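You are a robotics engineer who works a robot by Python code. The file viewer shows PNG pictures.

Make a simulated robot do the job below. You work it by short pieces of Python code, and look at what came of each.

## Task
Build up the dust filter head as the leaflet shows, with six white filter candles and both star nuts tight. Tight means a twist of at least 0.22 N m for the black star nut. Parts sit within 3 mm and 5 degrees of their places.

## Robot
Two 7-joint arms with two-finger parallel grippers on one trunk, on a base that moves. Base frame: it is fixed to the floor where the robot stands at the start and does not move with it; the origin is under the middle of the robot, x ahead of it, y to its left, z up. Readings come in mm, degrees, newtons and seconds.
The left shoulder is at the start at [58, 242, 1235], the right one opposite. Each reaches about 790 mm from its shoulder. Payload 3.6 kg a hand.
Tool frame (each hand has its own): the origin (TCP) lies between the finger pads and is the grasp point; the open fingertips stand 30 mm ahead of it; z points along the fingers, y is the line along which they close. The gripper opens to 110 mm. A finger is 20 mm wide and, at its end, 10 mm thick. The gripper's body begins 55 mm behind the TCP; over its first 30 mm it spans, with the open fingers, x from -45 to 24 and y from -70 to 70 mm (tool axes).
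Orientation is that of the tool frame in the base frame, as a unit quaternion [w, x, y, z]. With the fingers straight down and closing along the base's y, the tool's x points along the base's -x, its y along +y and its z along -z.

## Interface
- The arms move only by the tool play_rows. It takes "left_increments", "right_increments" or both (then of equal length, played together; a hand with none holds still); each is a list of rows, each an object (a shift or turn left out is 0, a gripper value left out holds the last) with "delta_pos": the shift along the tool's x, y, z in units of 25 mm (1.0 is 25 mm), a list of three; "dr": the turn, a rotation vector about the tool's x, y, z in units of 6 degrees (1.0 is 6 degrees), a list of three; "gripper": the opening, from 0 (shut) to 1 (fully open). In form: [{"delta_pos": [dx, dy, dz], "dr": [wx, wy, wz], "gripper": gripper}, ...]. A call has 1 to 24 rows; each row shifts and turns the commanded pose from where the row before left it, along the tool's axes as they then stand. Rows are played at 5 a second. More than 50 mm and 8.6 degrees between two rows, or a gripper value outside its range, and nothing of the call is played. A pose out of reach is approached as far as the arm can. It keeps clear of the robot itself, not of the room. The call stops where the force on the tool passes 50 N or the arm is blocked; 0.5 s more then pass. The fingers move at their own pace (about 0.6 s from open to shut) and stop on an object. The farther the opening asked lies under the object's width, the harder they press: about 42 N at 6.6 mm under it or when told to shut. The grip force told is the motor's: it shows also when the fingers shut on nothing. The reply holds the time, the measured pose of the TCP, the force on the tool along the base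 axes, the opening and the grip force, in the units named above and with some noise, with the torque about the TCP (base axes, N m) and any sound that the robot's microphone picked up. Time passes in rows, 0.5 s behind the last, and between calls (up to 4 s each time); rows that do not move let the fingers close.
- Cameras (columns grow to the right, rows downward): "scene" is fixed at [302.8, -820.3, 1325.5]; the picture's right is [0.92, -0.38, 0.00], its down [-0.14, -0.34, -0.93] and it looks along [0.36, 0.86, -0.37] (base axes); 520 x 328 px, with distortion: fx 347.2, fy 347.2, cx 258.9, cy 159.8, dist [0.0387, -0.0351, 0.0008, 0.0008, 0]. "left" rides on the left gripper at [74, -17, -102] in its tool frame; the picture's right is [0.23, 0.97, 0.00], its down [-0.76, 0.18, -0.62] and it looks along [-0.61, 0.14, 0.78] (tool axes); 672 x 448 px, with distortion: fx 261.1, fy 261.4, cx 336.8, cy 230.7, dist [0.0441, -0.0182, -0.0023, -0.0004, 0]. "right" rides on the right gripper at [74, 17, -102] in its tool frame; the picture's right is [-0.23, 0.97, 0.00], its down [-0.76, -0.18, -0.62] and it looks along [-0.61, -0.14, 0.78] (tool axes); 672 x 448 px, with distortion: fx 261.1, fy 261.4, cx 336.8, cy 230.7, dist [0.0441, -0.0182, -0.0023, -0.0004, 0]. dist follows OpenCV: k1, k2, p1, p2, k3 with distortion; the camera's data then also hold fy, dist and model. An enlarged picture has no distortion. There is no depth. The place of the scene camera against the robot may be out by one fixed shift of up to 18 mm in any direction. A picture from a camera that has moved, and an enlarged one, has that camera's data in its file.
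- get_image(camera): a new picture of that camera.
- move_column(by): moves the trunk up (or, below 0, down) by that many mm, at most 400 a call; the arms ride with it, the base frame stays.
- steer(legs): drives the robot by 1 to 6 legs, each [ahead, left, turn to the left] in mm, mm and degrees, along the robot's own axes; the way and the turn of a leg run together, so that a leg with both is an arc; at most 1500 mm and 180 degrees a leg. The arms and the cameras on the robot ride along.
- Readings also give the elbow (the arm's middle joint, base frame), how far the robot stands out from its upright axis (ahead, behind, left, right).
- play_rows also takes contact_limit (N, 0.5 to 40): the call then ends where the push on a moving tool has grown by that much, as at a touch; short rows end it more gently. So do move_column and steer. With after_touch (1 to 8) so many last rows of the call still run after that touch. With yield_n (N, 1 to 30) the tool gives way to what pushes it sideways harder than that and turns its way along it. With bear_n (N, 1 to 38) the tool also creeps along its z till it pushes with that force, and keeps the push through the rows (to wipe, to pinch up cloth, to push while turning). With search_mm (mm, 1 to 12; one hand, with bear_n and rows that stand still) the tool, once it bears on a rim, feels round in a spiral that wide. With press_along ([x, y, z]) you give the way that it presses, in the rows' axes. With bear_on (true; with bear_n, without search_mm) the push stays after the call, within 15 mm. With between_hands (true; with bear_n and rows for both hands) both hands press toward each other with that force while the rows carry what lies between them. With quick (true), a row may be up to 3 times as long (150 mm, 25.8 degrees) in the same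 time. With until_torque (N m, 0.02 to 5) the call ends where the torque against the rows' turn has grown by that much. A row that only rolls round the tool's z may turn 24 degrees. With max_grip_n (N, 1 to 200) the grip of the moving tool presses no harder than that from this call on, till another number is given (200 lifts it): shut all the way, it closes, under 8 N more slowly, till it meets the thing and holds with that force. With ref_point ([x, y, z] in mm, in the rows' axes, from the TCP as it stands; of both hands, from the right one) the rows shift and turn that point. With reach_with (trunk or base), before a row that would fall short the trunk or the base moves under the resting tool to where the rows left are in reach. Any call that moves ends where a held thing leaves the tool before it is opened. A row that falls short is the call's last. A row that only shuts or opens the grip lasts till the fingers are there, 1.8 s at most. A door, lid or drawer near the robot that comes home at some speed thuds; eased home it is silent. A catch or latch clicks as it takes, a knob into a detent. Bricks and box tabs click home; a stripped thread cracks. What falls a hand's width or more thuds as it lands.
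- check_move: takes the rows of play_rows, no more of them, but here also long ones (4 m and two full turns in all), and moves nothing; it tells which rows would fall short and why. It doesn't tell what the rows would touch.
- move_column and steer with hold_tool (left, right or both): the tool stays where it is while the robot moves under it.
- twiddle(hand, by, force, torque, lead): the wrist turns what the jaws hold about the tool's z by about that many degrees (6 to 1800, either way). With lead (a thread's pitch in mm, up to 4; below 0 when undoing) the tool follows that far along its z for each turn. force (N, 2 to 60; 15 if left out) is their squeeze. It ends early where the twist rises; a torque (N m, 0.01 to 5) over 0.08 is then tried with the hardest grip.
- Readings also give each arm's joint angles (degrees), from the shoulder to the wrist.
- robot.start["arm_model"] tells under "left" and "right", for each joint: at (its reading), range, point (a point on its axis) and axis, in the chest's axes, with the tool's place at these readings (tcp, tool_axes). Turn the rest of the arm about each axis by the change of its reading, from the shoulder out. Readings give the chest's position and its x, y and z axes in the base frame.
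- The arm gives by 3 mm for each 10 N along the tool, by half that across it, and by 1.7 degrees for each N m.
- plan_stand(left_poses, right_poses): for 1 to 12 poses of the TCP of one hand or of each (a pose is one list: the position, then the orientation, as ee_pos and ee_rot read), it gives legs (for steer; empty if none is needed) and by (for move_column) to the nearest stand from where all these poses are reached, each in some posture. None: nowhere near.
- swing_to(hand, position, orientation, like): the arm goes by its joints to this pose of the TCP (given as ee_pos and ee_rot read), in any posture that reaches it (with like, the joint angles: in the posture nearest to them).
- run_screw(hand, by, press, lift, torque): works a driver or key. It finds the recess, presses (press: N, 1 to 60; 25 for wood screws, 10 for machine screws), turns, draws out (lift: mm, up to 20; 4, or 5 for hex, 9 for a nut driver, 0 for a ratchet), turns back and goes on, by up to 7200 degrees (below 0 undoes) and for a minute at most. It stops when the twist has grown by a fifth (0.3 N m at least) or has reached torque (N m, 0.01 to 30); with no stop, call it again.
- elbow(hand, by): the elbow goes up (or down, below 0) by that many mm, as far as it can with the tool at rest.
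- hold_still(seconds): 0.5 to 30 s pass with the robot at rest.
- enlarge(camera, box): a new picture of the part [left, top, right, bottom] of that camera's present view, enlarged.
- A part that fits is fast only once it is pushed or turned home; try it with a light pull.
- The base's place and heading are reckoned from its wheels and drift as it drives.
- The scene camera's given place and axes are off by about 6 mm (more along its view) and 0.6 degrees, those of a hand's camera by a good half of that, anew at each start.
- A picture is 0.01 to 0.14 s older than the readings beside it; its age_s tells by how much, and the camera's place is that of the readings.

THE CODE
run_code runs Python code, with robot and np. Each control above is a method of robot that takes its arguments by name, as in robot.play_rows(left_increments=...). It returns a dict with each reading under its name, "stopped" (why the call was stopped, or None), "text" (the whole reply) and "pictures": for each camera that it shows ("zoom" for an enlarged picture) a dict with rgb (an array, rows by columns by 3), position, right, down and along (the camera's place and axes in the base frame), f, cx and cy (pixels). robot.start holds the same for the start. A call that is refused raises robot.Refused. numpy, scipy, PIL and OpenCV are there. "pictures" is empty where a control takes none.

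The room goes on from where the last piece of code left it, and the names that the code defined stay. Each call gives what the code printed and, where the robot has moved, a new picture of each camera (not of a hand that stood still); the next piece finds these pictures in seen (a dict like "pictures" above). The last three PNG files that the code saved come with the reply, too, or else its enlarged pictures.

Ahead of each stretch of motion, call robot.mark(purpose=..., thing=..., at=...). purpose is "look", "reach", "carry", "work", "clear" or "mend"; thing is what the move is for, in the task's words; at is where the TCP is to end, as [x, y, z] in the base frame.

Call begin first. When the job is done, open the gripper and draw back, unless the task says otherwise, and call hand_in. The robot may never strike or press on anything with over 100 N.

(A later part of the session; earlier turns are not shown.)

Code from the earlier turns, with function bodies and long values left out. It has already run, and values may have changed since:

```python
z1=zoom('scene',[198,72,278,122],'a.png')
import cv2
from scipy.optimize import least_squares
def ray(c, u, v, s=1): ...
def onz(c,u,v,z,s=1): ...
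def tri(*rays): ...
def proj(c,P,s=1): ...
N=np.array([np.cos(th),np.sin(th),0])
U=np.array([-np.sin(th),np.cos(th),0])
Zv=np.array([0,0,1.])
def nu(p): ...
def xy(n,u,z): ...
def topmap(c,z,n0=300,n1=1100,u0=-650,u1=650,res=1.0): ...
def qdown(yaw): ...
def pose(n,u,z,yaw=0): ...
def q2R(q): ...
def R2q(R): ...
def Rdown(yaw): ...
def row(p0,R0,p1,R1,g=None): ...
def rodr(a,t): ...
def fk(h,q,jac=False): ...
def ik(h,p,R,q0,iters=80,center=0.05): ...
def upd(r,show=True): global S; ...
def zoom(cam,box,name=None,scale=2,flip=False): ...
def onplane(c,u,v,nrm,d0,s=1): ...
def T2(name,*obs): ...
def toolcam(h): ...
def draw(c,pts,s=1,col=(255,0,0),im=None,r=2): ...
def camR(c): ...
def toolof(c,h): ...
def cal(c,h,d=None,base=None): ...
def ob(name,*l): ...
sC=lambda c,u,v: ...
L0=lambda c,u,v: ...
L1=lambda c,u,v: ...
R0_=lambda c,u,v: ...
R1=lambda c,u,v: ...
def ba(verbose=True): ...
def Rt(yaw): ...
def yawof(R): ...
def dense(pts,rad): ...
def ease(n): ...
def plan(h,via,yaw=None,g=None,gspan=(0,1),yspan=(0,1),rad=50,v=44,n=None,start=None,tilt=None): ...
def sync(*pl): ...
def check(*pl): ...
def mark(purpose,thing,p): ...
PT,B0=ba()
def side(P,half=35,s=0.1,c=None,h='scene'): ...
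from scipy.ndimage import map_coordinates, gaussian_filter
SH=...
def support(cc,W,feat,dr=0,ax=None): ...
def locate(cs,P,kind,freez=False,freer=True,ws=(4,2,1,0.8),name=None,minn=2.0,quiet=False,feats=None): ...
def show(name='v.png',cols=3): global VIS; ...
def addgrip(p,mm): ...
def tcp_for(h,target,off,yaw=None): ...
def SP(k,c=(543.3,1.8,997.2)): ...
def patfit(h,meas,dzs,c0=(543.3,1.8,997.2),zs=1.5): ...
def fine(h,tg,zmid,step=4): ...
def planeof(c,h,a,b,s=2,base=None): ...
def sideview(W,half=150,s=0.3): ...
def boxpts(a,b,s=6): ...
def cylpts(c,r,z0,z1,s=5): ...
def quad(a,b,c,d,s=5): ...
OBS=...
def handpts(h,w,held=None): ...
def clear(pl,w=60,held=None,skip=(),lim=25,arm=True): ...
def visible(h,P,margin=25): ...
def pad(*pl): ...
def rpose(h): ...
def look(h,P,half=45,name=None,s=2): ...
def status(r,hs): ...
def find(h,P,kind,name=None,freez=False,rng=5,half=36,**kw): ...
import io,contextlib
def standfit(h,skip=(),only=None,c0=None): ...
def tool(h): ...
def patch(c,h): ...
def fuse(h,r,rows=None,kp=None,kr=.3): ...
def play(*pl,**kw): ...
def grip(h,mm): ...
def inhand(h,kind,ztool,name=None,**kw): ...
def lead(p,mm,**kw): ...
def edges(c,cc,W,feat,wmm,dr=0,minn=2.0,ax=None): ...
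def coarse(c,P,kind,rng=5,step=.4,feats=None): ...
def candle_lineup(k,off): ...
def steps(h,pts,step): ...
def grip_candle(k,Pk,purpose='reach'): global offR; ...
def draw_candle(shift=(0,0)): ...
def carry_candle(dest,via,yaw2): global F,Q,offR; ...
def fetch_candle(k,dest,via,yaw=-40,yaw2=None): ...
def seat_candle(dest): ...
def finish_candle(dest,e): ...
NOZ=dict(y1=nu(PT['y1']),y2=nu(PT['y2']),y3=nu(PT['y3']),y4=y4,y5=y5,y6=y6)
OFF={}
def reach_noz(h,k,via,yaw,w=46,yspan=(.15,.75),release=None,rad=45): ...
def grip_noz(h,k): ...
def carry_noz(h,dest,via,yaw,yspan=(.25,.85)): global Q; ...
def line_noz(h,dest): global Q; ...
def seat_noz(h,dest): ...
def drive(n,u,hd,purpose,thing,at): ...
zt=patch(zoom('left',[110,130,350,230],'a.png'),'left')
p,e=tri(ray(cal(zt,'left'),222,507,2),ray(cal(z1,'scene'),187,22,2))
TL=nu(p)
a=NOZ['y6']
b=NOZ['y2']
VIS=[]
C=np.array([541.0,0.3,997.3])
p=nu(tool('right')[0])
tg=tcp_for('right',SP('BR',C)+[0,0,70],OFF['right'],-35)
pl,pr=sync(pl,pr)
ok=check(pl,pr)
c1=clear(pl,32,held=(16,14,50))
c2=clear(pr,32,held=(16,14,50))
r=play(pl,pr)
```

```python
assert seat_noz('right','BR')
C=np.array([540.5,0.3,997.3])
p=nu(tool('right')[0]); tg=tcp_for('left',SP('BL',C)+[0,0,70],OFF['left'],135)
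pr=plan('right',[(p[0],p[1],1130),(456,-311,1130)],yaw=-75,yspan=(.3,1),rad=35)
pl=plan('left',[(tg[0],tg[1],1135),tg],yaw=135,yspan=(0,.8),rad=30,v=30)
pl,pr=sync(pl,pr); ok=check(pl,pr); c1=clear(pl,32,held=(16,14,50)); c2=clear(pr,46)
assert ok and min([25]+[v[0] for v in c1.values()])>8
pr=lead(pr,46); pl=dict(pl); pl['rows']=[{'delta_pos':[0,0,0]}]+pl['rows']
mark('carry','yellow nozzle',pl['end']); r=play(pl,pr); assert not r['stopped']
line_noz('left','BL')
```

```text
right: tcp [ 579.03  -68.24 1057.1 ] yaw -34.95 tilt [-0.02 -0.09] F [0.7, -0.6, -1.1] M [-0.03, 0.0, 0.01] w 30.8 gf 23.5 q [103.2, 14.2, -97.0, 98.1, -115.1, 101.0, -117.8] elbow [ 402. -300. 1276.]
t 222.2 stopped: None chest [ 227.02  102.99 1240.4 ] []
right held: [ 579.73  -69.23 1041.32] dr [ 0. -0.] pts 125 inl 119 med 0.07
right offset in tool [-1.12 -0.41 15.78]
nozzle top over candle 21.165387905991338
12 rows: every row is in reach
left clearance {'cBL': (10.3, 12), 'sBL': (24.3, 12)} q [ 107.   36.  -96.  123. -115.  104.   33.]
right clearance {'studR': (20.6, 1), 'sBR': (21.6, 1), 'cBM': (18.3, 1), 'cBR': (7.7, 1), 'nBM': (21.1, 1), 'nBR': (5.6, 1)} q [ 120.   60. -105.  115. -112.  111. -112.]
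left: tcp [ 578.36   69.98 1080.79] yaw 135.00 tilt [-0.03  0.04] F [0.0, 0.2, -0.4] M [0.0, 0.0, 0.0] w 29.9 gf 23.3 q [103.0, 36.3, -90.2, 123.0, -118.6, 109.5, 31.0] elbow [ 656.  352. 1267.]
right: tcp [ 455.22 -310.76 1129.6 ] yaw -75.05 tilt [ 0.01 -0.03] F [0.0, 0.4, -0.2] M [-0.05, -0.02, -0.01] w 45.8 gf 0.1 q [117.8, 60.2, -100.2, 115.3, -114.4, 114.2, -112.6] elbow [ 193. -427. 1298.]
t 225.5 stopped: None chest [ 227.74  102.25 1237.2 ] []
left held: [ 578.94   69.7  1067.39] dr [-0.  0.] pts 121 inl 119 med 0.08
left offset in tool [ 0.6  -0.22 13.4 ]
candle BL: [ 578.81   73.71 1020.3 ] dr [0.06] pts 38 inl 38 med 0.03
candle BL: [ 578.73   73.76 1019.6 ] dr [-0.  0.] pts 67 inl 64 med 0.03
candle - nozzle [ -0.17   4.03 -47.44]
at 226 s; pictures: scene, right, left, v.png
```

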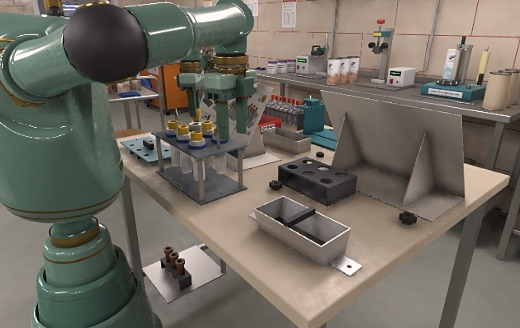

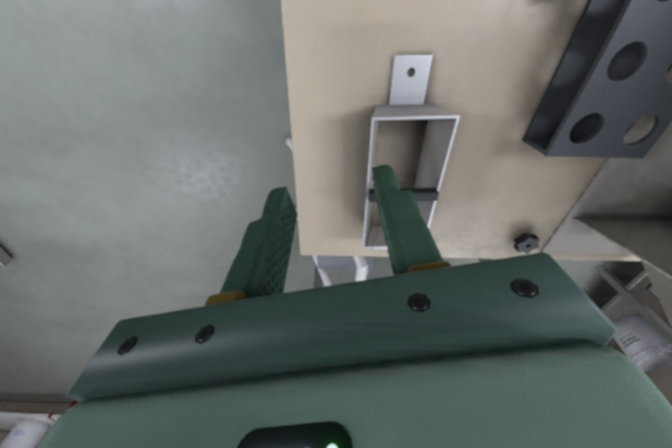

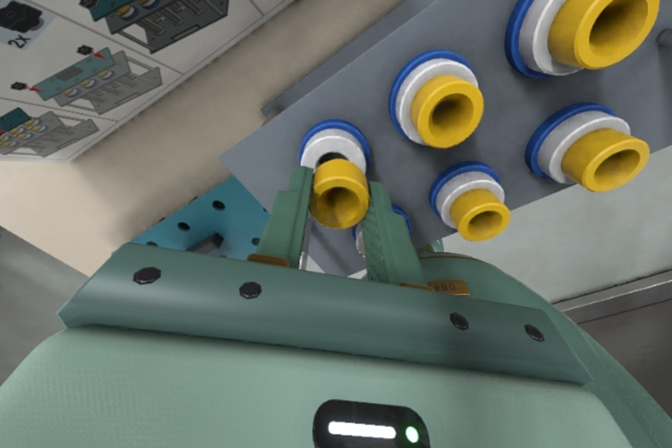

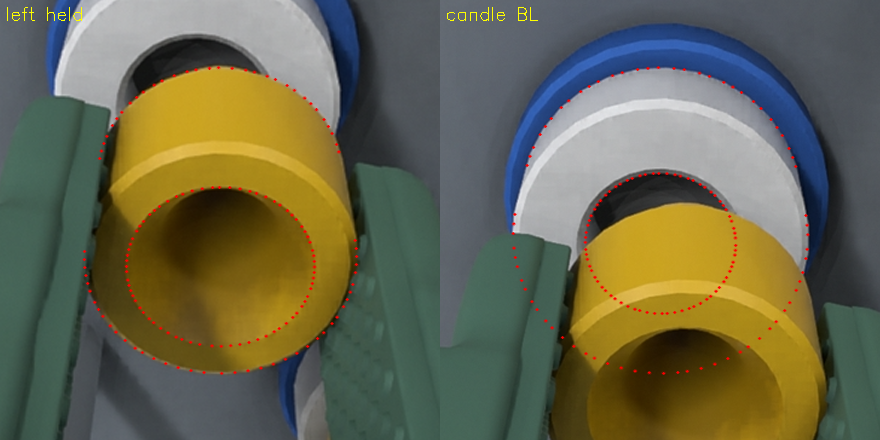

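```python
assert seat_noz('left','BL')
p=nu(tool('left')[0])
pl=plan('left',[(p[0],p[1],1110),(p[0]-10,p[1]-20,1185)],yaw=95,yspan=(.25,1),rad=30,g=44)
assert check(pl); clear(pl,46)
pl=plan('left',[(p[0],p[1],1110),(p[0]-10,p[1]-20,1185)],yaw=95,yspan=(.25,1),rad=30)
mark('clear','yellow nozzle',pl['end']); r=play(lead(pl,46))
zoom('scene',[150,105,250,175],'a.png');
```

```text
left: tcp [ 578.11   73.86 1054.77] yaw 135.00 tilt [-0.03  0.  ] F [0.0, -0.2, -0.3] M [-0.01, 0.02, -0.02] w 29.9 gf 23.2 q [99.9, 37.1, -92.2, 124.1, -121.5, 107.0, 32.5] elbow [ 656.  353. 1253.]
t 227.4 stopped: None chest [ 227.71  102.15 1237.2 ] []
left held: [ 578.6    73.61 1041.29] dr [-0.  0.] pts 119 inl 117 med 0.09
left offset in tool [ 0.52 -0.18 13.48]
nozzle top over candle 21.339593610669226
8 rows: every row is in reach
left clearance {'sBL': (20.0, 1), 'cBL': (6.2, 1), 'cFL': (24.4, 1), 'nBL': (5.1, 1)} q [ 122.   32.  -92.  116. -101.  111.  -13.]
left: tcp [ 569.     53.91 1185.14] yaw 94.96 tilt [ 0.01 -0.1 ] F [0.3, -0.6, 0.0] M [-0.02, 0.0, 0.01] w 45.9 gf 0.1 q [118.5, 31.5, -87.7, 115.4, -105.3, 116.0, -14.0] elbow [ 641.  328. 1343.]
t 229.8 stopped: None chest [ 227.62  102.18 1237.2 ] []
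at 230 s; pictures: scene, left, a.png
```

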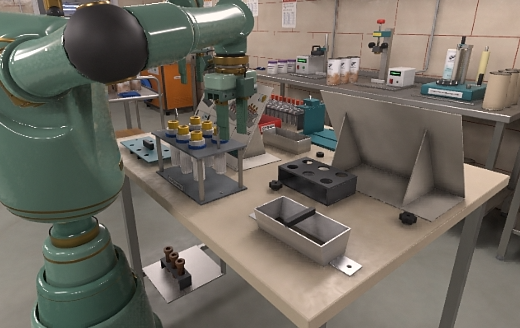

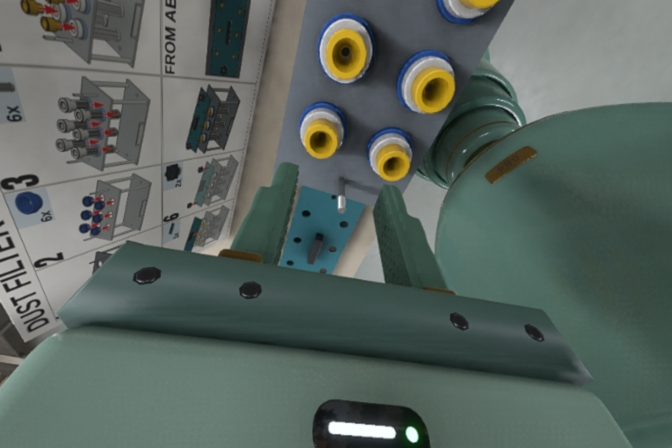

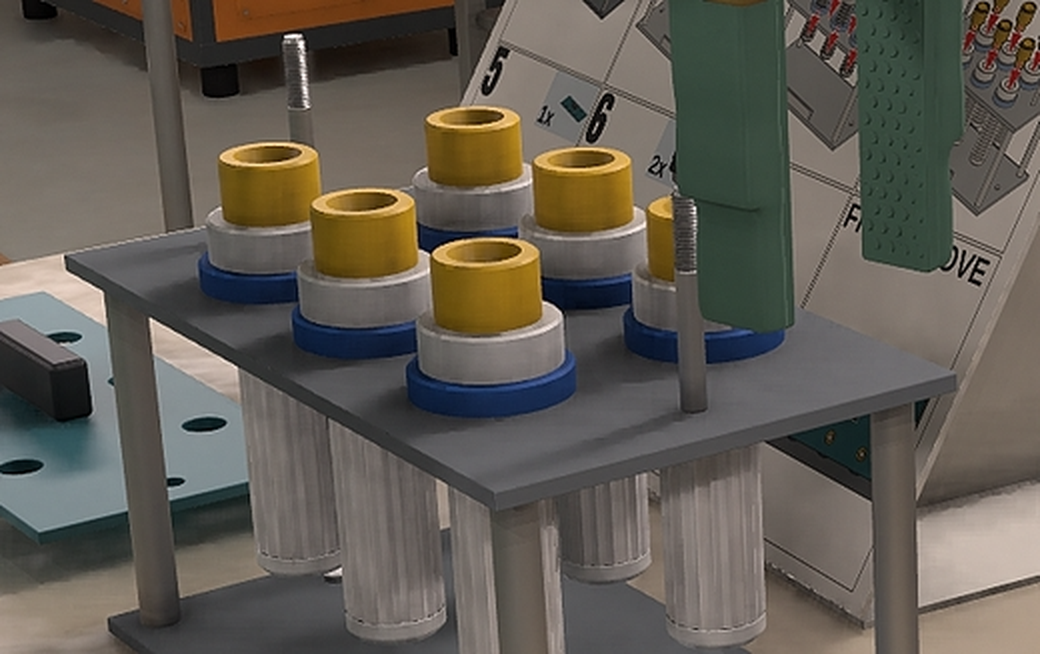

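```python
r=drive(195,-80,20,'reach','teal plate and star nut',xy(505,135,1185))
```

```text
leg [  12.45 -203.37] 44.75839876773828
left: tcp [ 511.17  138.62 1185.15] yaw 139.17 tilt [ 0.03 -0.35] F [-0.3, -0.3, 0.3] M [-0.01, -0.03, -0.02] w 45.9 gf 0.1 q [118.5, 31.5, -87.7, 115.4, -105.4, 115.9, -13.9] elbow [ 373.  387. 1343.]
right: tcp [ 686.   -202.04 1130.37] yaw -30.85 tilt [-0.03 -0.13] F [-0.2, -0.1, 0.6] M [0.02, 0.03, -0.01] w 45.8 gf 0.0 q [117.8, 60.2, -100.2, 115.3, -114.5, 114.2, -112.7] elbow [ 579. -469. 1298.]
t 232.5 stopped: None chest [ 233.58  -63.99 1236.  ] []
base [195.36 -78.74   0.  ] 19.64160123226172 [476.0, 322.0, 438.0, 567.0]
at 233 s; pictures: scene, right, left
```

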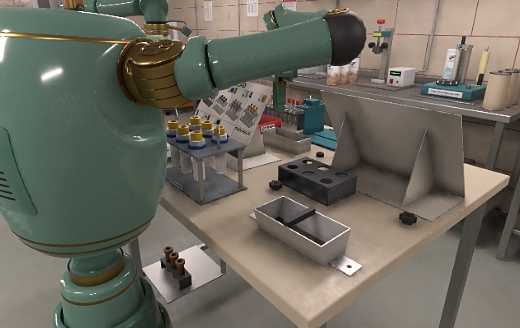

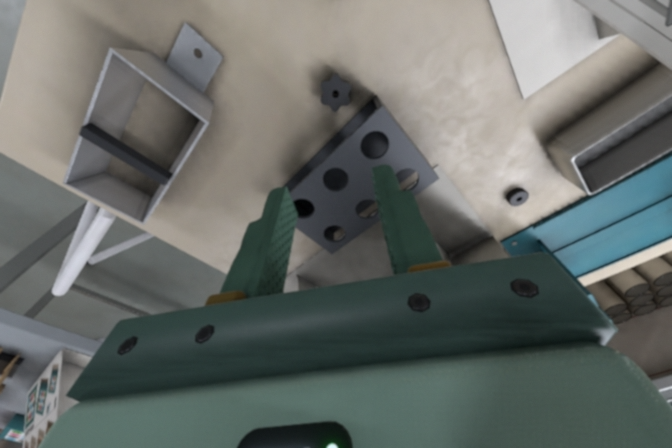

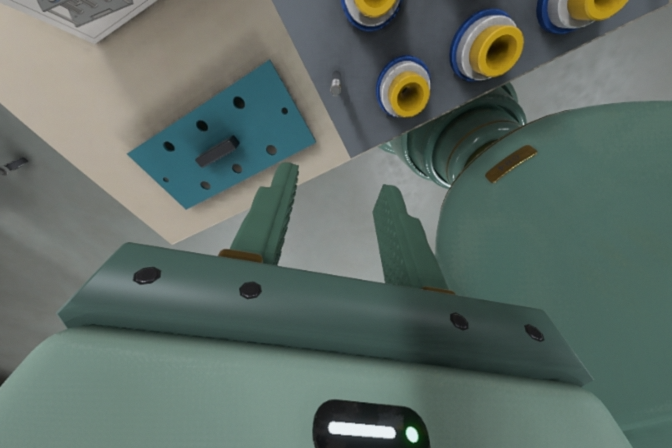

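```python
def lineedge(c,A,B,w=4,n=60,name='edge'):
    cc=cal(c,c['h']); A=xy(*A);B=xy(*B); sm=gaussian_filter(c['rgb'].astype(np.float32),(1.2,1.2,0)); H,Wd=sm.shape[:2]
    d=(B-A)/np.linalg.norm(B-A); m=np.cross(Zv,d)
    for ww in (w,.9):
        Pp=np.linspace(A,B,n); t=np.arange(-ww,ww+.01,.05)
        uv=proj(cc,(Pp[:,None]+t[None,:,None]*m).reshape(-1,3)).reshape(n,len(t),2)
        pr=np.stack([map_coordinates(sm[...,j],[uv[...,1],uv[...,0]],order=3,mode='nearest') for j in range(3)],-1)
        g=gaussian_filter(np.linalg.norm(np.gradient(pr,axis=1),axis=2),(0,2)); off=t[g.argmax(1)]
        green=((pr[...,1]>pr[...,0]*1.22+3)&(pr[...,1]>pr[...,2]*1.05)).all(1)
        ok=(uv[...,0].min(1)>2)&(uv[...,1].min(1)>2)&(uv[...,0].max(1)<Wd-3)&(uv[...,1].max(1)<H-3)&~green; s=np.linspace(0,1,n)
        x=least_squares(lambda x:(x[0]*(1-s)+x[1]*s-off)[ok],[np.median(off[ok])]*2,loss='cauchy',f_scale=.15).x
        e=(x[0]*(1-s)+x[1]*s-off)[ok]; A=A+m*x[0];B=B+m*x[1]
    a,b=nu(A),nu(B); ang=np.degrees(np.arctan2(b[1]-a[1],b[0]-a[0]))
    print(name,a,b,'angle %.2f'%ang,'n',ok.sum(),'inl',(np.abs(e)<.25).sum()); return a,b,ang
def rigid(model,meas):
    model=np.array(model,float);meas=np.array(meas,float)[:,:2]
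    f=lambda x:((model@np.array([[np.cos(x[2]),np.sin(x[2])],[-np.sin(x[2]),np.cos(x[2])]]))*x[3]+x[:2]-meas).ravel()
    s=least_squares(f,[*meas.mean(0),0,1],loss='soft_l1',f_scale=.2); print('centre',s.x[:2],'yaw %.2f scale %.4f'%(np.degrees(s.x[2]),s.x[3]),'res',s.fun.round(1)); return s.x
PM=[(0,-122),(0,122),(38,-70),(38,0),(38,70),(-38,-70),(-38,0),(-38,70)]
ms=[find('left',(524+a+.004*b,343+b,878),'ph' if a==0 else 'pbig',name='plate',rng=8,half=22,quiet=False) for a,b in PM]
PL=rigid(PM,ms); VIS=VIS[:3]
sL=find('left',(544,124,1064),'stud',name='studL',rng=7,half=14)
for k in('FL','FM'): find('left',SP(k,(543,2,997.3))+[0,0,44],'noz',name=k,rng=7)
tool('left'); zs=patch(zoom('left',[260,0,672,175],'a.png'),'left')
e1=lineedge(zs,(463,-130,997.3),(464,140,997.3),w=6,name='front edge')
e2=lineedge(zs,(470,147,997.3),(600,146,997.3),w=6,name='left edge')
n1=find('right',nu(PT['nut1']),'nut',name='nut1',rng=8,half=30); show()
```

```text
plate: [520.8  221.55 878.  ] dr [-0.19] pts 71 inl 68 med 0.03
plate: [521.48 465.25 878.  ] dr [-0.22] pts 72 inl 72 med 0.03
plate: [559.14 272.32 878.  ] dr [-0.13] pts 70 inl 55 med 0.24
plate: [559.24 343.39 878.  ] dr [0.47] pts 67 inl 60 med 0.03
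plate: [559.37 413.33 878.  ] dr [0.45] pts 69 inl 66 med 0.04
plate: [482.88 273.61 878.  ] dr [0.51] pts 71 inl 70 med 0.05
plate: [483.02 343.67 878.  ] dr [0.5] pts 70 inl 69 med 0.05
plate: [483.27 413.52 878.  ] dr [0.46] pts 70 inl 70 med 0.05
centre [521.15 343.43] yaw -0.16 scale 1.0000 res [-0.  -0.1  0.   0.2 -0.2  1.  -0.1 -0.1 -0.  -0.   0.1 -0.1  0.1 -0.1  0.1  0. ]
studL: [ 540.71  126.32 1064.  ] dr [0.15] pts 68 inl 66 med 0.08
FL: [ 503.67   74.68 1041.3 ] dr [-0.11 -0.04] pts 140 inl 137 med 0.05
FM: [ 500.95    4.94 1041.3 ] dr [-0.09 -0.03] pts 138 inl 136 med 0.07
front edge [ 459.15 -129.99  997.3 ] [458.99 140.02 997.3 ] angle 90.03 n 60 inl 31
left edge [470.01 148.85 997.3 ] [600.02 148.65 997.3 ] angle -0.09 n 60 inl 60
nut1: [ 686.35 -196.65  878.32] dr [0.08] pts 72 inl 72 med 0.01
at 233 s; pictures: a.png, v.png
```

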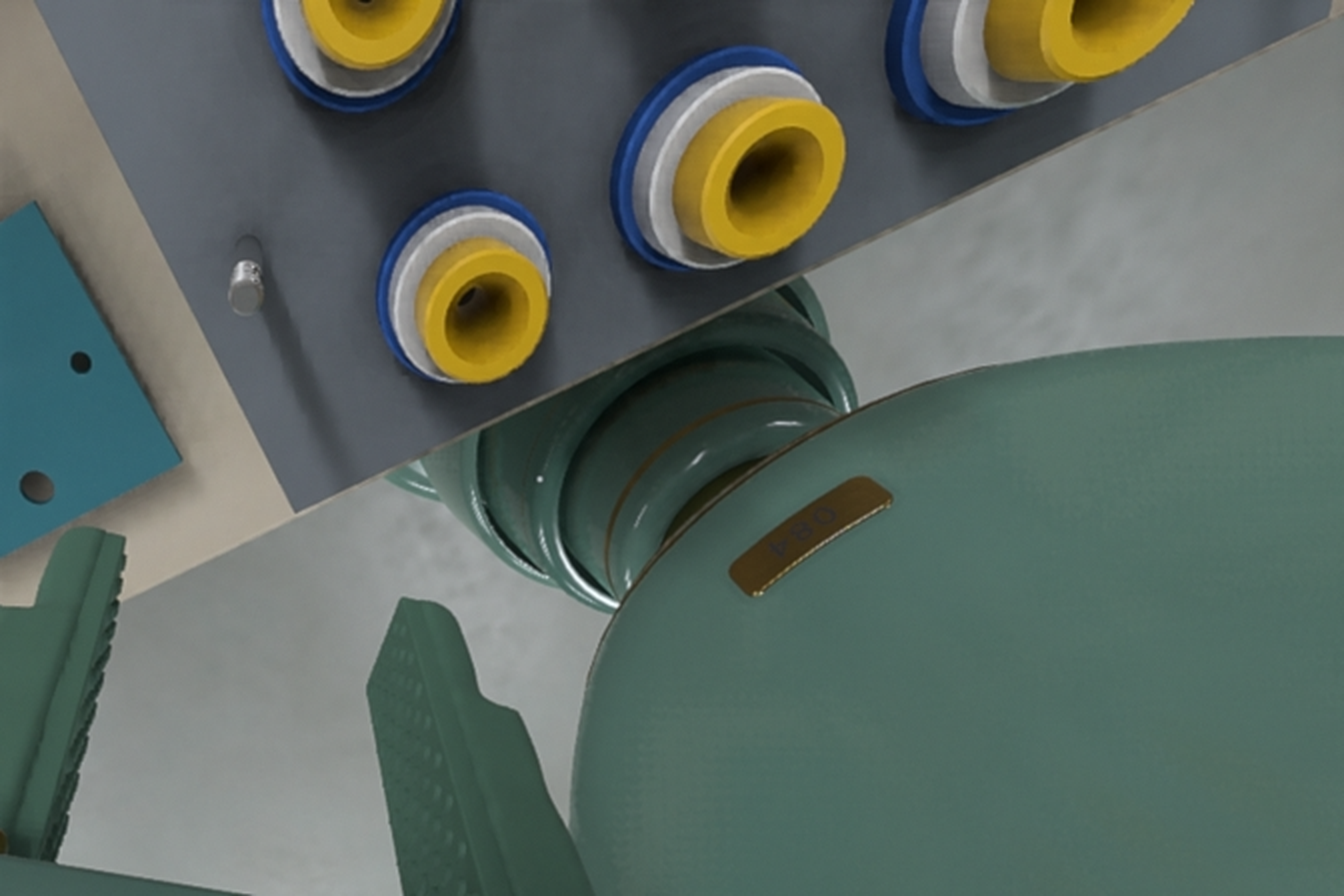

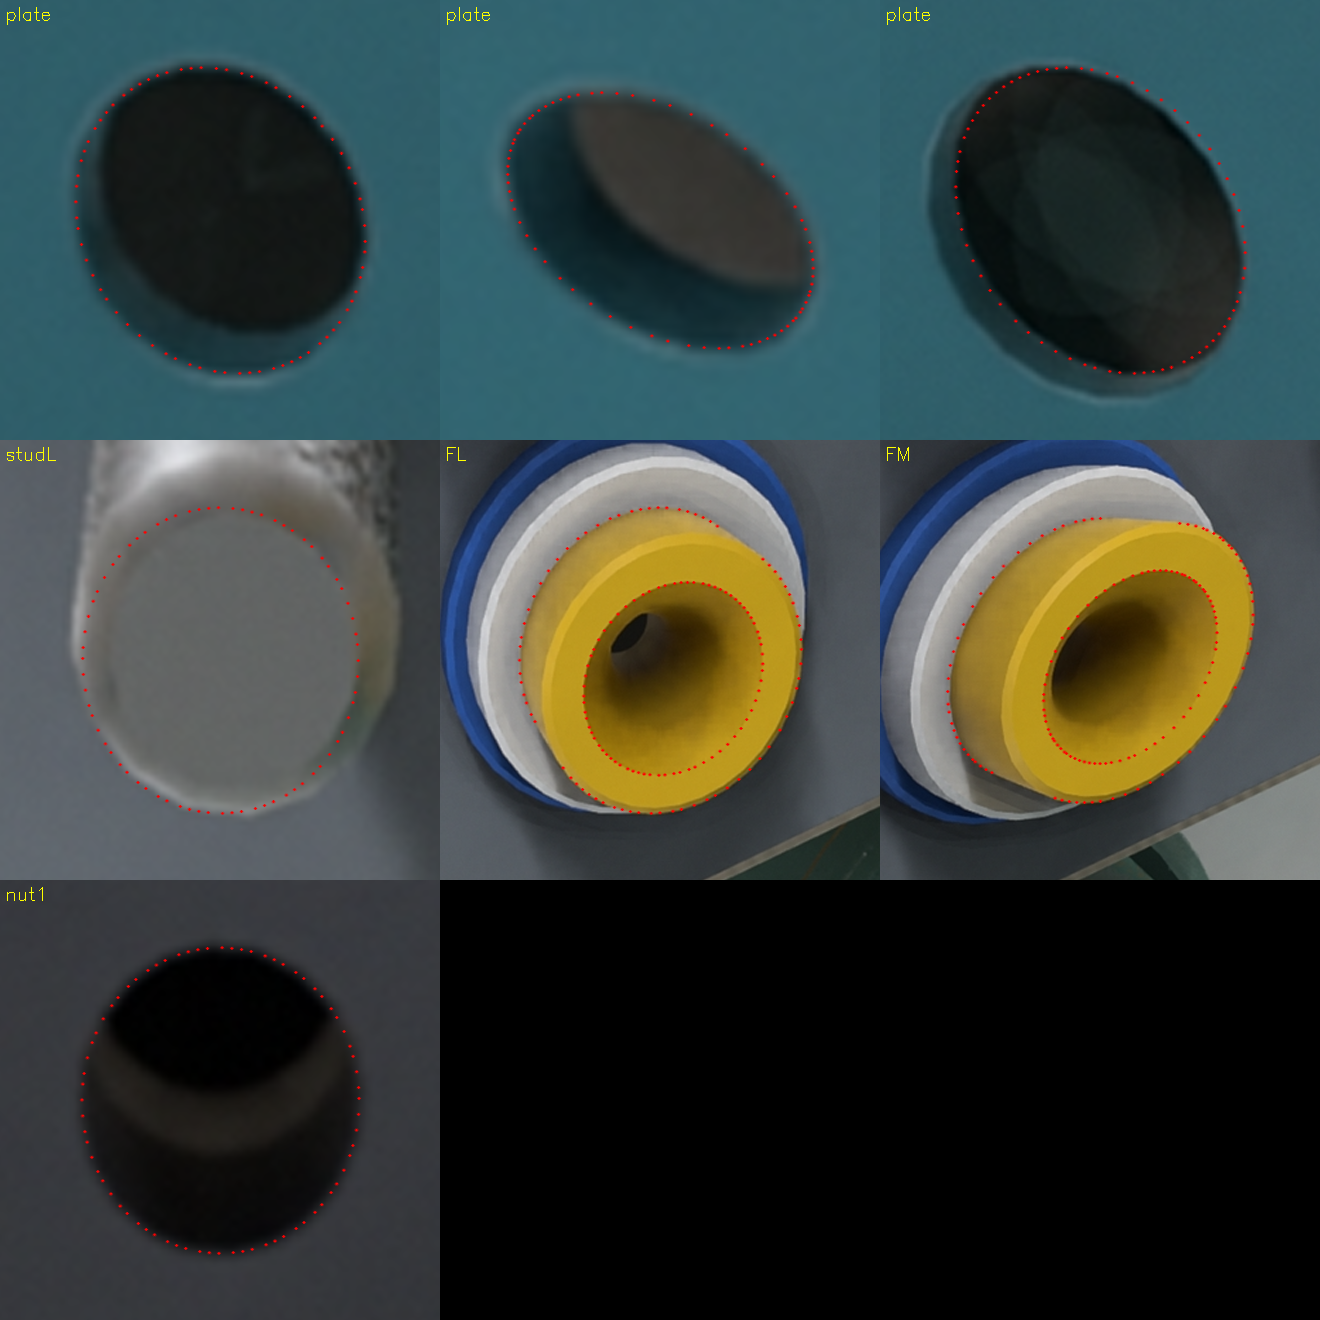

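```python
e1=lineedge(zs,(460.5,-130,997.3),(461,140,997.3),w=1.0,name='front edge')
def rect(c,P,half=26,s=.1):
    cc=cal(c,c['h']); a=np.arange(-half,half,s); uu,nn=np.meshgrid(-a,-a)
    W=xy(*P)+nn[...,None]*N+uu[...,None]*U; uv=proj(cc,W.reshape(-1,3)).reshape(*nn.shape,2).astype(np.float32)
    return cv2.remap(c['rgb'],uv[...,0],uv[...,1],cv2.INTER_CUBIC)
def starfit(h,P,name='star',c=None):
    c=look(h,P,32) if c is None else c; im=rect(c,P); g=gaussian_filter(np.log(im.astype(np.float32).mean(2)+8),1.5); gy,gx=np.gradient(g); G=np.hypot(gx,gy)
    t=np.radians(np.arange(0,360,2.)); best=None
    def outline(x):
        r=(x[3]+x[4]*np.cos(6*(t-x[2]))); return 260-(x[1]+r*np.sin(t))*10,260-(x[0]+r*np.cos(t))*10
    def score(x):
        u,v=outline(x); a=map_coordinates(G,[v,u],order=1); return (a/(a+.015)).mean()
    from scipy.optimize import minimize
    a0=max(np.radians(np.arange(0,60,1.5)),key=lambda a:score([0,0,a,17.6,2.4]))
    x=minimize(lambda x:-score([x[0],x[1],x[2]/10,x[3],x[4]]),[0,0,a0*10,17.6,2.4],method='Nelder-Mead',options=dict(xatol=.01,fatol=1e-5,initial_simplex=np.array([0,0,a0*10,17.6,2.4])+np.vstack([np.zeros(5),np.eye(5)*.4]))).x; x[2]/=10
    v_=np.clip((im.astype(float)/255)**.5*300,0,255).astype(np.uint8)
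    for u,v in zip(*outline(x)): cv2.circle(v_,(int(round(u)),int(round(v))),1,(255,0,0),-1)
    VIS.append(cv2.resize(v_,(440,440))); print(name,'shift',x[:2],'lobe at %.1f'%(np.degrees(x[2])%60),'r',x[3:]); return np.degrees(x[2])%60,x
SH['nut']=[[(0,4.28)]]
lob1,x=starfit('right',n1); show()
```

```text
front edge [ 460.1 -130.   997.3] [461.25 140.   997.3 ] angle 89.76 n 60 inl 36
star shift [-0.03  0.08] lobe at 13.6 r [17.53  2.39]
at 233 s; pictures: v.png
```

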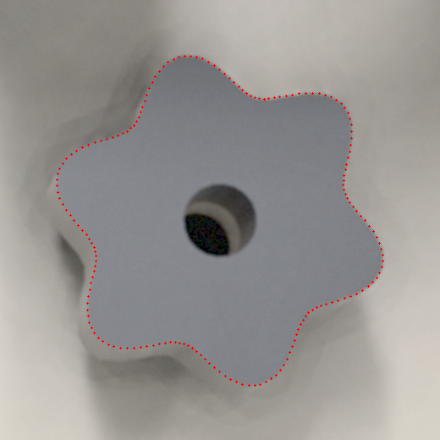

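```python
STL=np.array([540.6,126.3]); SYAW=-0.18
OP=OBS.pop('plate'); ON=OBS.pop('nut1')
pl=plan('left',[(521.2,343.4,1100),(521.2,343.4,950)],yaw=90-.16,yspan=(0,.7),g=36,rad=90)
pr=plan('right',[(n1[0]-3,n1[1],1020),(n1[0],n1[1],928)],yaw=lob1,yspan=(0,.75),g=50)
pl,pr=sync(pl,pr); ok=check(pl,pr); c1=clear(pl,46); c2=clear(pr,50)
c3=clear(plan('right',[(n1[0],n1[1],895)],start=pr['poses'][-1],yaw=lob1),50,arm=False)
assert ok and min([25]+[v[0] for c in(c1,c2,c3) for v in c.values()])>8
mark('reach','teal plate and star nut',pl['end']); r=play(pl,pr); assert not r['stopped']
SH['ph']=[[(0,4.8)]]; SH['pbig']=[[(0,8.5)]]
def platefit(c0,z,which=None):
    ms=[];md=[]
    for a,b in PM:
        P=(c0[0]+a,c0[1]+b,z)
        if not visible('left',P,30): continue
        bb=io.StringIO()
        with contextlib.redirect_stdout(bb): Q=find('left',P,'ph' if a==0 else 'pbig',name='plate',rng=4,half=22)
        t=bb.getvalue().strip(); inl=int(t.split('inl')[1].split()[0]); dr=float(t.split('dr [')[1].split(']')[0]); good=inl>45 and abs(dr)<.3
        print((a,b),t,'' if good else 'DROPPED')
        if good: ms.append(Q); md.append((a,b))
    return rigid(md,ms)
PL=platefit(PL[:2],878)
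n1=find('right',n1,'nut',name='nut1',half=30); lob1,x=starfit('right',n1); show()
```

```text
11 rows: every row is in reach
left clearance {} q [  96.   56. -108.  107. -121.   87.  -83.]
right clearance {'rack': (19.2, 11)} q [  95.   57. -111.  113. -123.   83. -140.]
right clearance {'rack': (16.4, 1)} q 
left: tcp [522.07 343.14 950.12] yaw 89.84 tilt [ 0.   -0.03] F [-0.4, 0.1, -0.5] M [-0.01, 0.02, 0.0] w 35.7 gf 0.2 q [97.4, 55.9, -109.2, 107.4, -120.0, 86.1, -82.7] elbow [ 274.  466. 1231.]
right: tcp [ 685.56 -196.48  927.43] yaw 13.61 tilt [-0.06 -0.03] F [0.6, -0.4, -0.3] M [0.0, 0.0, 0.01] w 50.0 gf 0.1 q [94.0, 57.2, -109.9, 112.8, -123.9, 83.5, -140.5] elbow [ 595. -452. 1219.]
t 235.2 stopped: None chest [ 233.44  -63.42 1236.1 ] []
(38, 0) plate: [559.98 343.94 878.  ] dr [0.11] pts 66 inl 65 med 0.05 
(38, 70) plate: [558.75 417.03 878.  ] dr [0.] pts 0 inl 0 med nan DROPPED
(-38, -70) plate: [483.25 273.58 878.  ] dr [0.14] pts 72 inl 72 med 0.04 
(-38, 0) plate: [483.38 344.07 878.  ] dr [0.13] pts 72 inl 71 med 0.04 
(-38, 70) plate: [483.64 414.3  878.  ] dr [0.02] pts 50 inl 50 med 0.02 
centre [521.67 343.93] yaw -0.12 scale 1.0059 res [-0.1 -0.1  0.1  0.   0.1 -0.1 -0.   0.1]
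nut1: [ 687.14 -196.7   878.32] dr [0.03] pts 72 inl 72 med 0.01
star shift [-0.05  0.01] lobe at 13.5 r [17.7   2.42]
at 235 s; pictures: scene, right, left, v.png
```

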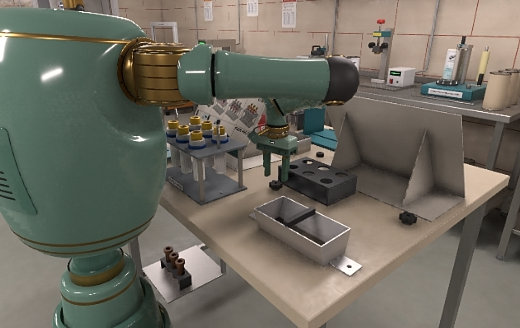

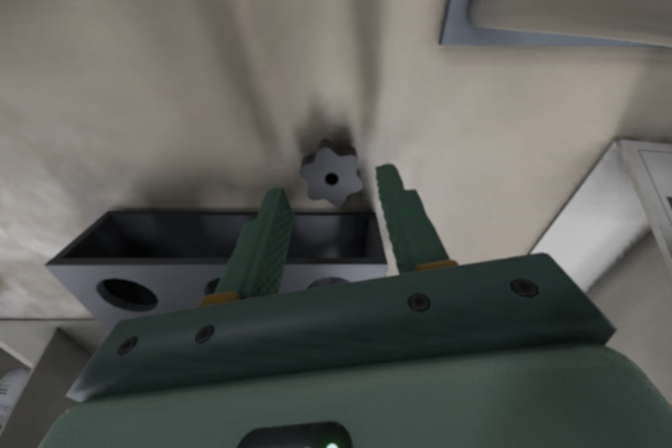

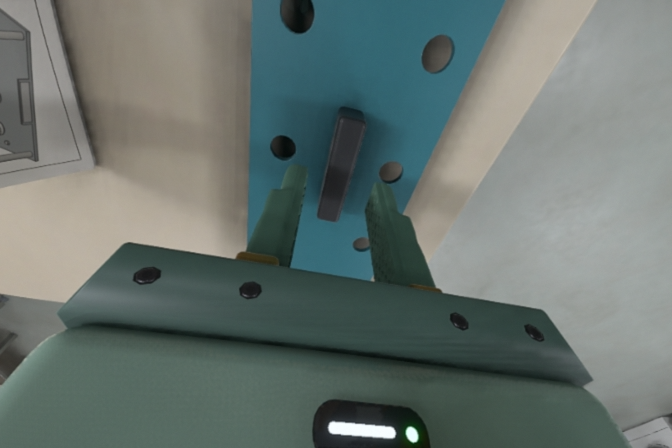

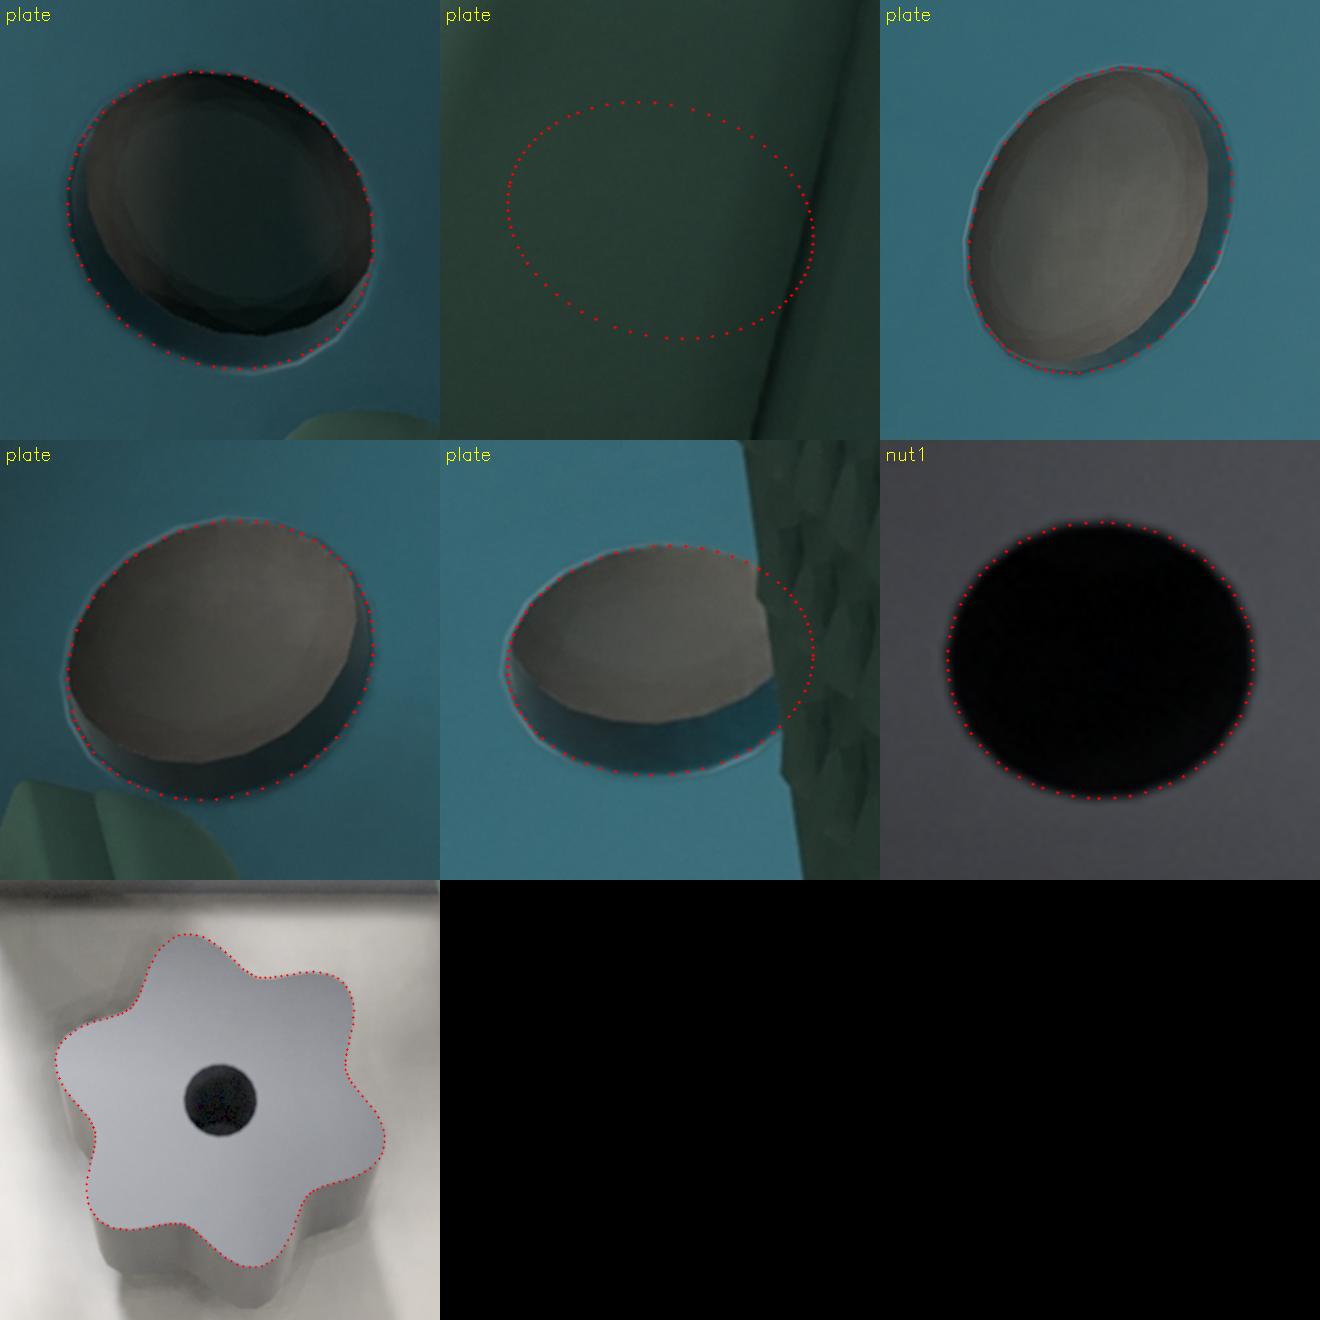

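```python
pl,pr=sync(plan('left',[(521.75,343.5,914.3)],v=14),plan('right',[(686.8,-196.7,896.5)],v=14))
addgrip(pl,0);addgrip(pr,0)
mark('reach','teal plate and star nut',pl['end']); r=play(pl,pr,max_grip_n=200)
PL=platefit((521.75,343.5),879); VIS=[]
n1=find('right',(686.8,-196.7,879),'nut',name='nut1',half=30); lob,x=starfit('right',n1); show()
```

```text
left: tcp [521.78 343.83 914.36] yaw 89.83 tilt [ 0.01 -0.03] F [-0.3, -0.6, 0.2] M [0.03, 0.0, 0.01] w 15.8 gf 42.1 q [92.6, 54.6, -109.7, 104.6, -121.5, 81.4, -81.1] elbow [ 282.  462. 1211.]
right: tcp [ 686.65 -196.47  896.72] yaw 13.61 tilt [-0.05 -0.02] F [0.3, 0.3, 0.5] M [0.01, -0.02, 0.05] w 35.8 gf 41.6 q [89.9, 55.7, -110.4, 109.8, -125.2, 79.5, -139.3] elbow [ 600. -447. 1206.]
t 236.7 stopped: None chest [ 233.25  -63.37 1236.1 ] []
(38, 0) plate: [560.22 343.09 879.  ] dr [0.08] pts 69 inl 67 med 0.05 
(-38, -70) plate: [483.58 272.95 879.  ] dr [0.13] pts 71 inl 71 med 0.04 
(-38, 0) plate: [483.74 343.33 879.  ] dr [0.15] pts 68 inl 67 med 0.04 
centre [521.99 343.22] yaw -0.17 scale 1.0057 res [-0.  0. -0. -0.  0.  0.]
nut1: [ 686.09 -196.82  879.  ] dr [-0.01] pts 72 inl 72 med 0.01
star shift [-0.02  0.  ] lobe at 13.5 r [17.59  2.42]
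at 237 s; pictures: scene, right, left, v.png
```

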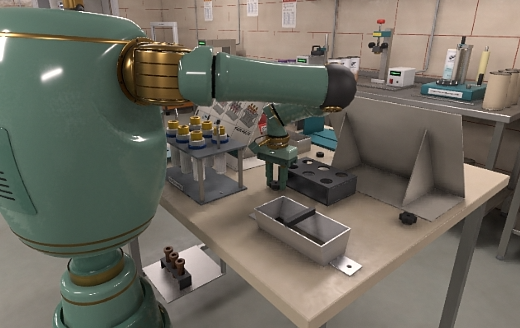

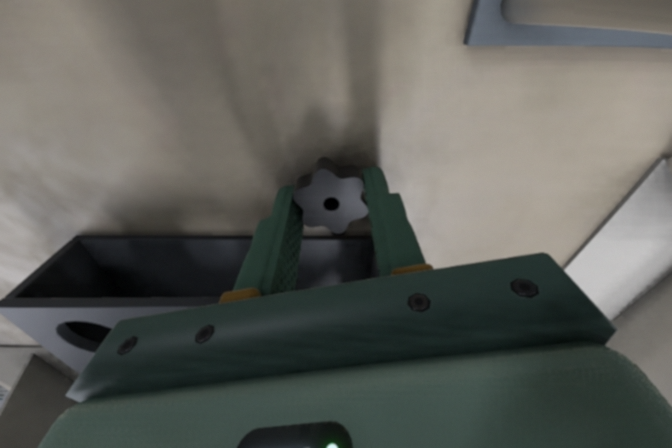

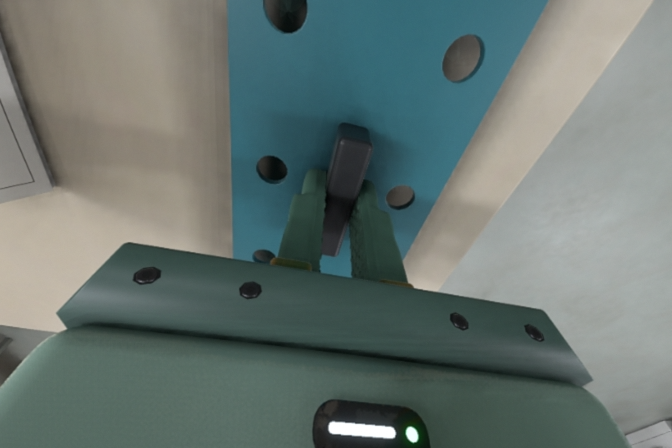

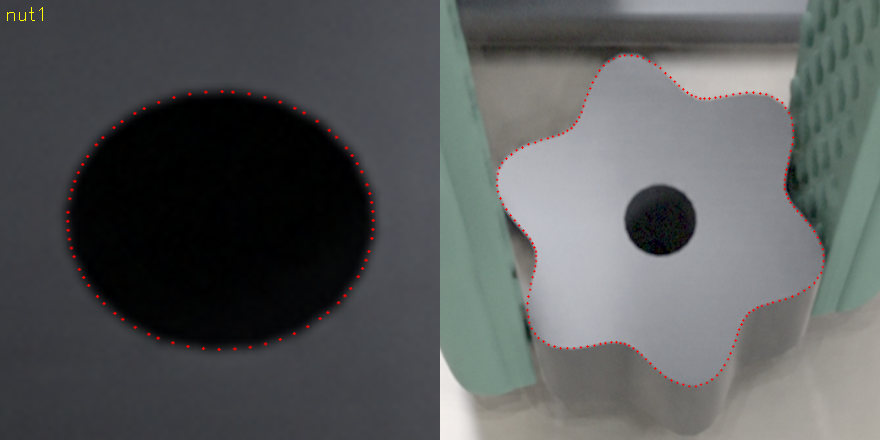

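```python
p,R=tool('right'); OFF['right']=R.inv().apply(xy(*n1)-p); print(OFF['right'])
PLATE=boxpts((-140,-60,34.6),(140,60,39.5),8)
_hp=handpts
def handpts(h,w,held=None):
    return np.vstack([_hp(h,w),PLATE]) if isinstance(held,str) else _hp(h,w,held)
pl=plan('left',[(521.8,343.8,1128),(539.95,5.3,1128),(539.95,5.3,1112)],yaw=89.82,rad=[55,15],v=34)
pr=plan('right',[(686.6,-196.5,960),(660,-225,1110),(560,-245,1110)],rad=[20,70])
pl,pr=sync(pl,pr); ok=check(pl,pr); c1=clear(pl,16,held='plate'); c2=clear(pr,36,held=(20,17,39))
assert ok and min([25]+[v[0] for c in(c1,c2) for v in c.values()])>6
mark('carry','teal plate',pl['end']); r=play(pl,pr); assert not r['stopped']
p=nu(tool('left')[0]); PL=platefit((p[0]+.25,p[1]-1),p[2]-34.6); VIS=[]
zR=look('right',(540,-118,1055),45,'a.png')
zS=zoom('scene',[195,98,245,132],'b.png')
```

```text
[ 0.64 -0.22 17.72]
19 rows: every row is in reach
left clearance {'studL': (8.6, 19), 'studR': (8.6, 19)} q [ 112.    7.  -93.  105. -106.  102.  -44.]
right clearance {'rack': (17.5, 1)} q [ 123.   76. -102.  144. -112.  114. -143.]
left: tcp [ 539.94    6.69 1112.54] yaw 89.83 tilt [-0.02 -0.04] F [0.1, 0.7, -4.7] M [-0.02, -0.02, -0.02] w 15.8 gf 42.0 q [111.9, 7.4, -91.9, 105.9, -107.5, 103.8, -44.6] elbow [ 453.  283. 1317.]
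right: tcp [ 562.45 -243.8  1110.31] yaw 13.62 tilt [-0.06  0.01] F [0.4, 0.9, -0.6] M [0.01, -0.01, 0.01] w 35.8 gf 41.3 q [122.7, 75.5, -100.8, 143.8, -111.8, 114.3, -143.6] elbow [ 524. -531. 1277.]
t 241.7 stopped: None chest [ 233.93  -63.89 1234.  ] ['right hand out of reach, approached as far as the arm can: row 19 (row 19: joint 4 at its end (1 is at the shoulder); short by 3.0 mm and 0.0 degrees)']
(38, 0) plate: [ 578.24    5.59 1077.94] dr [0.06] pts 63 inl 62 med 0.07 
(-38, -70) plate: [ 502.01  -64.18 1077.94] dr [0.] pts 56 inl 56 med 0.05 
(-38, 0) plate: [ 502.28    5.8  1077.94] dr [-0.06] pts 71 inl 70 med 0.06 
centre [540.25   5.7 ] yaw -0.18 scale 0.9999 res [ 0. -0.  0.  0. -0.  0.]
at 242 s; pictures: scene, right, left, a.png, b.png
```

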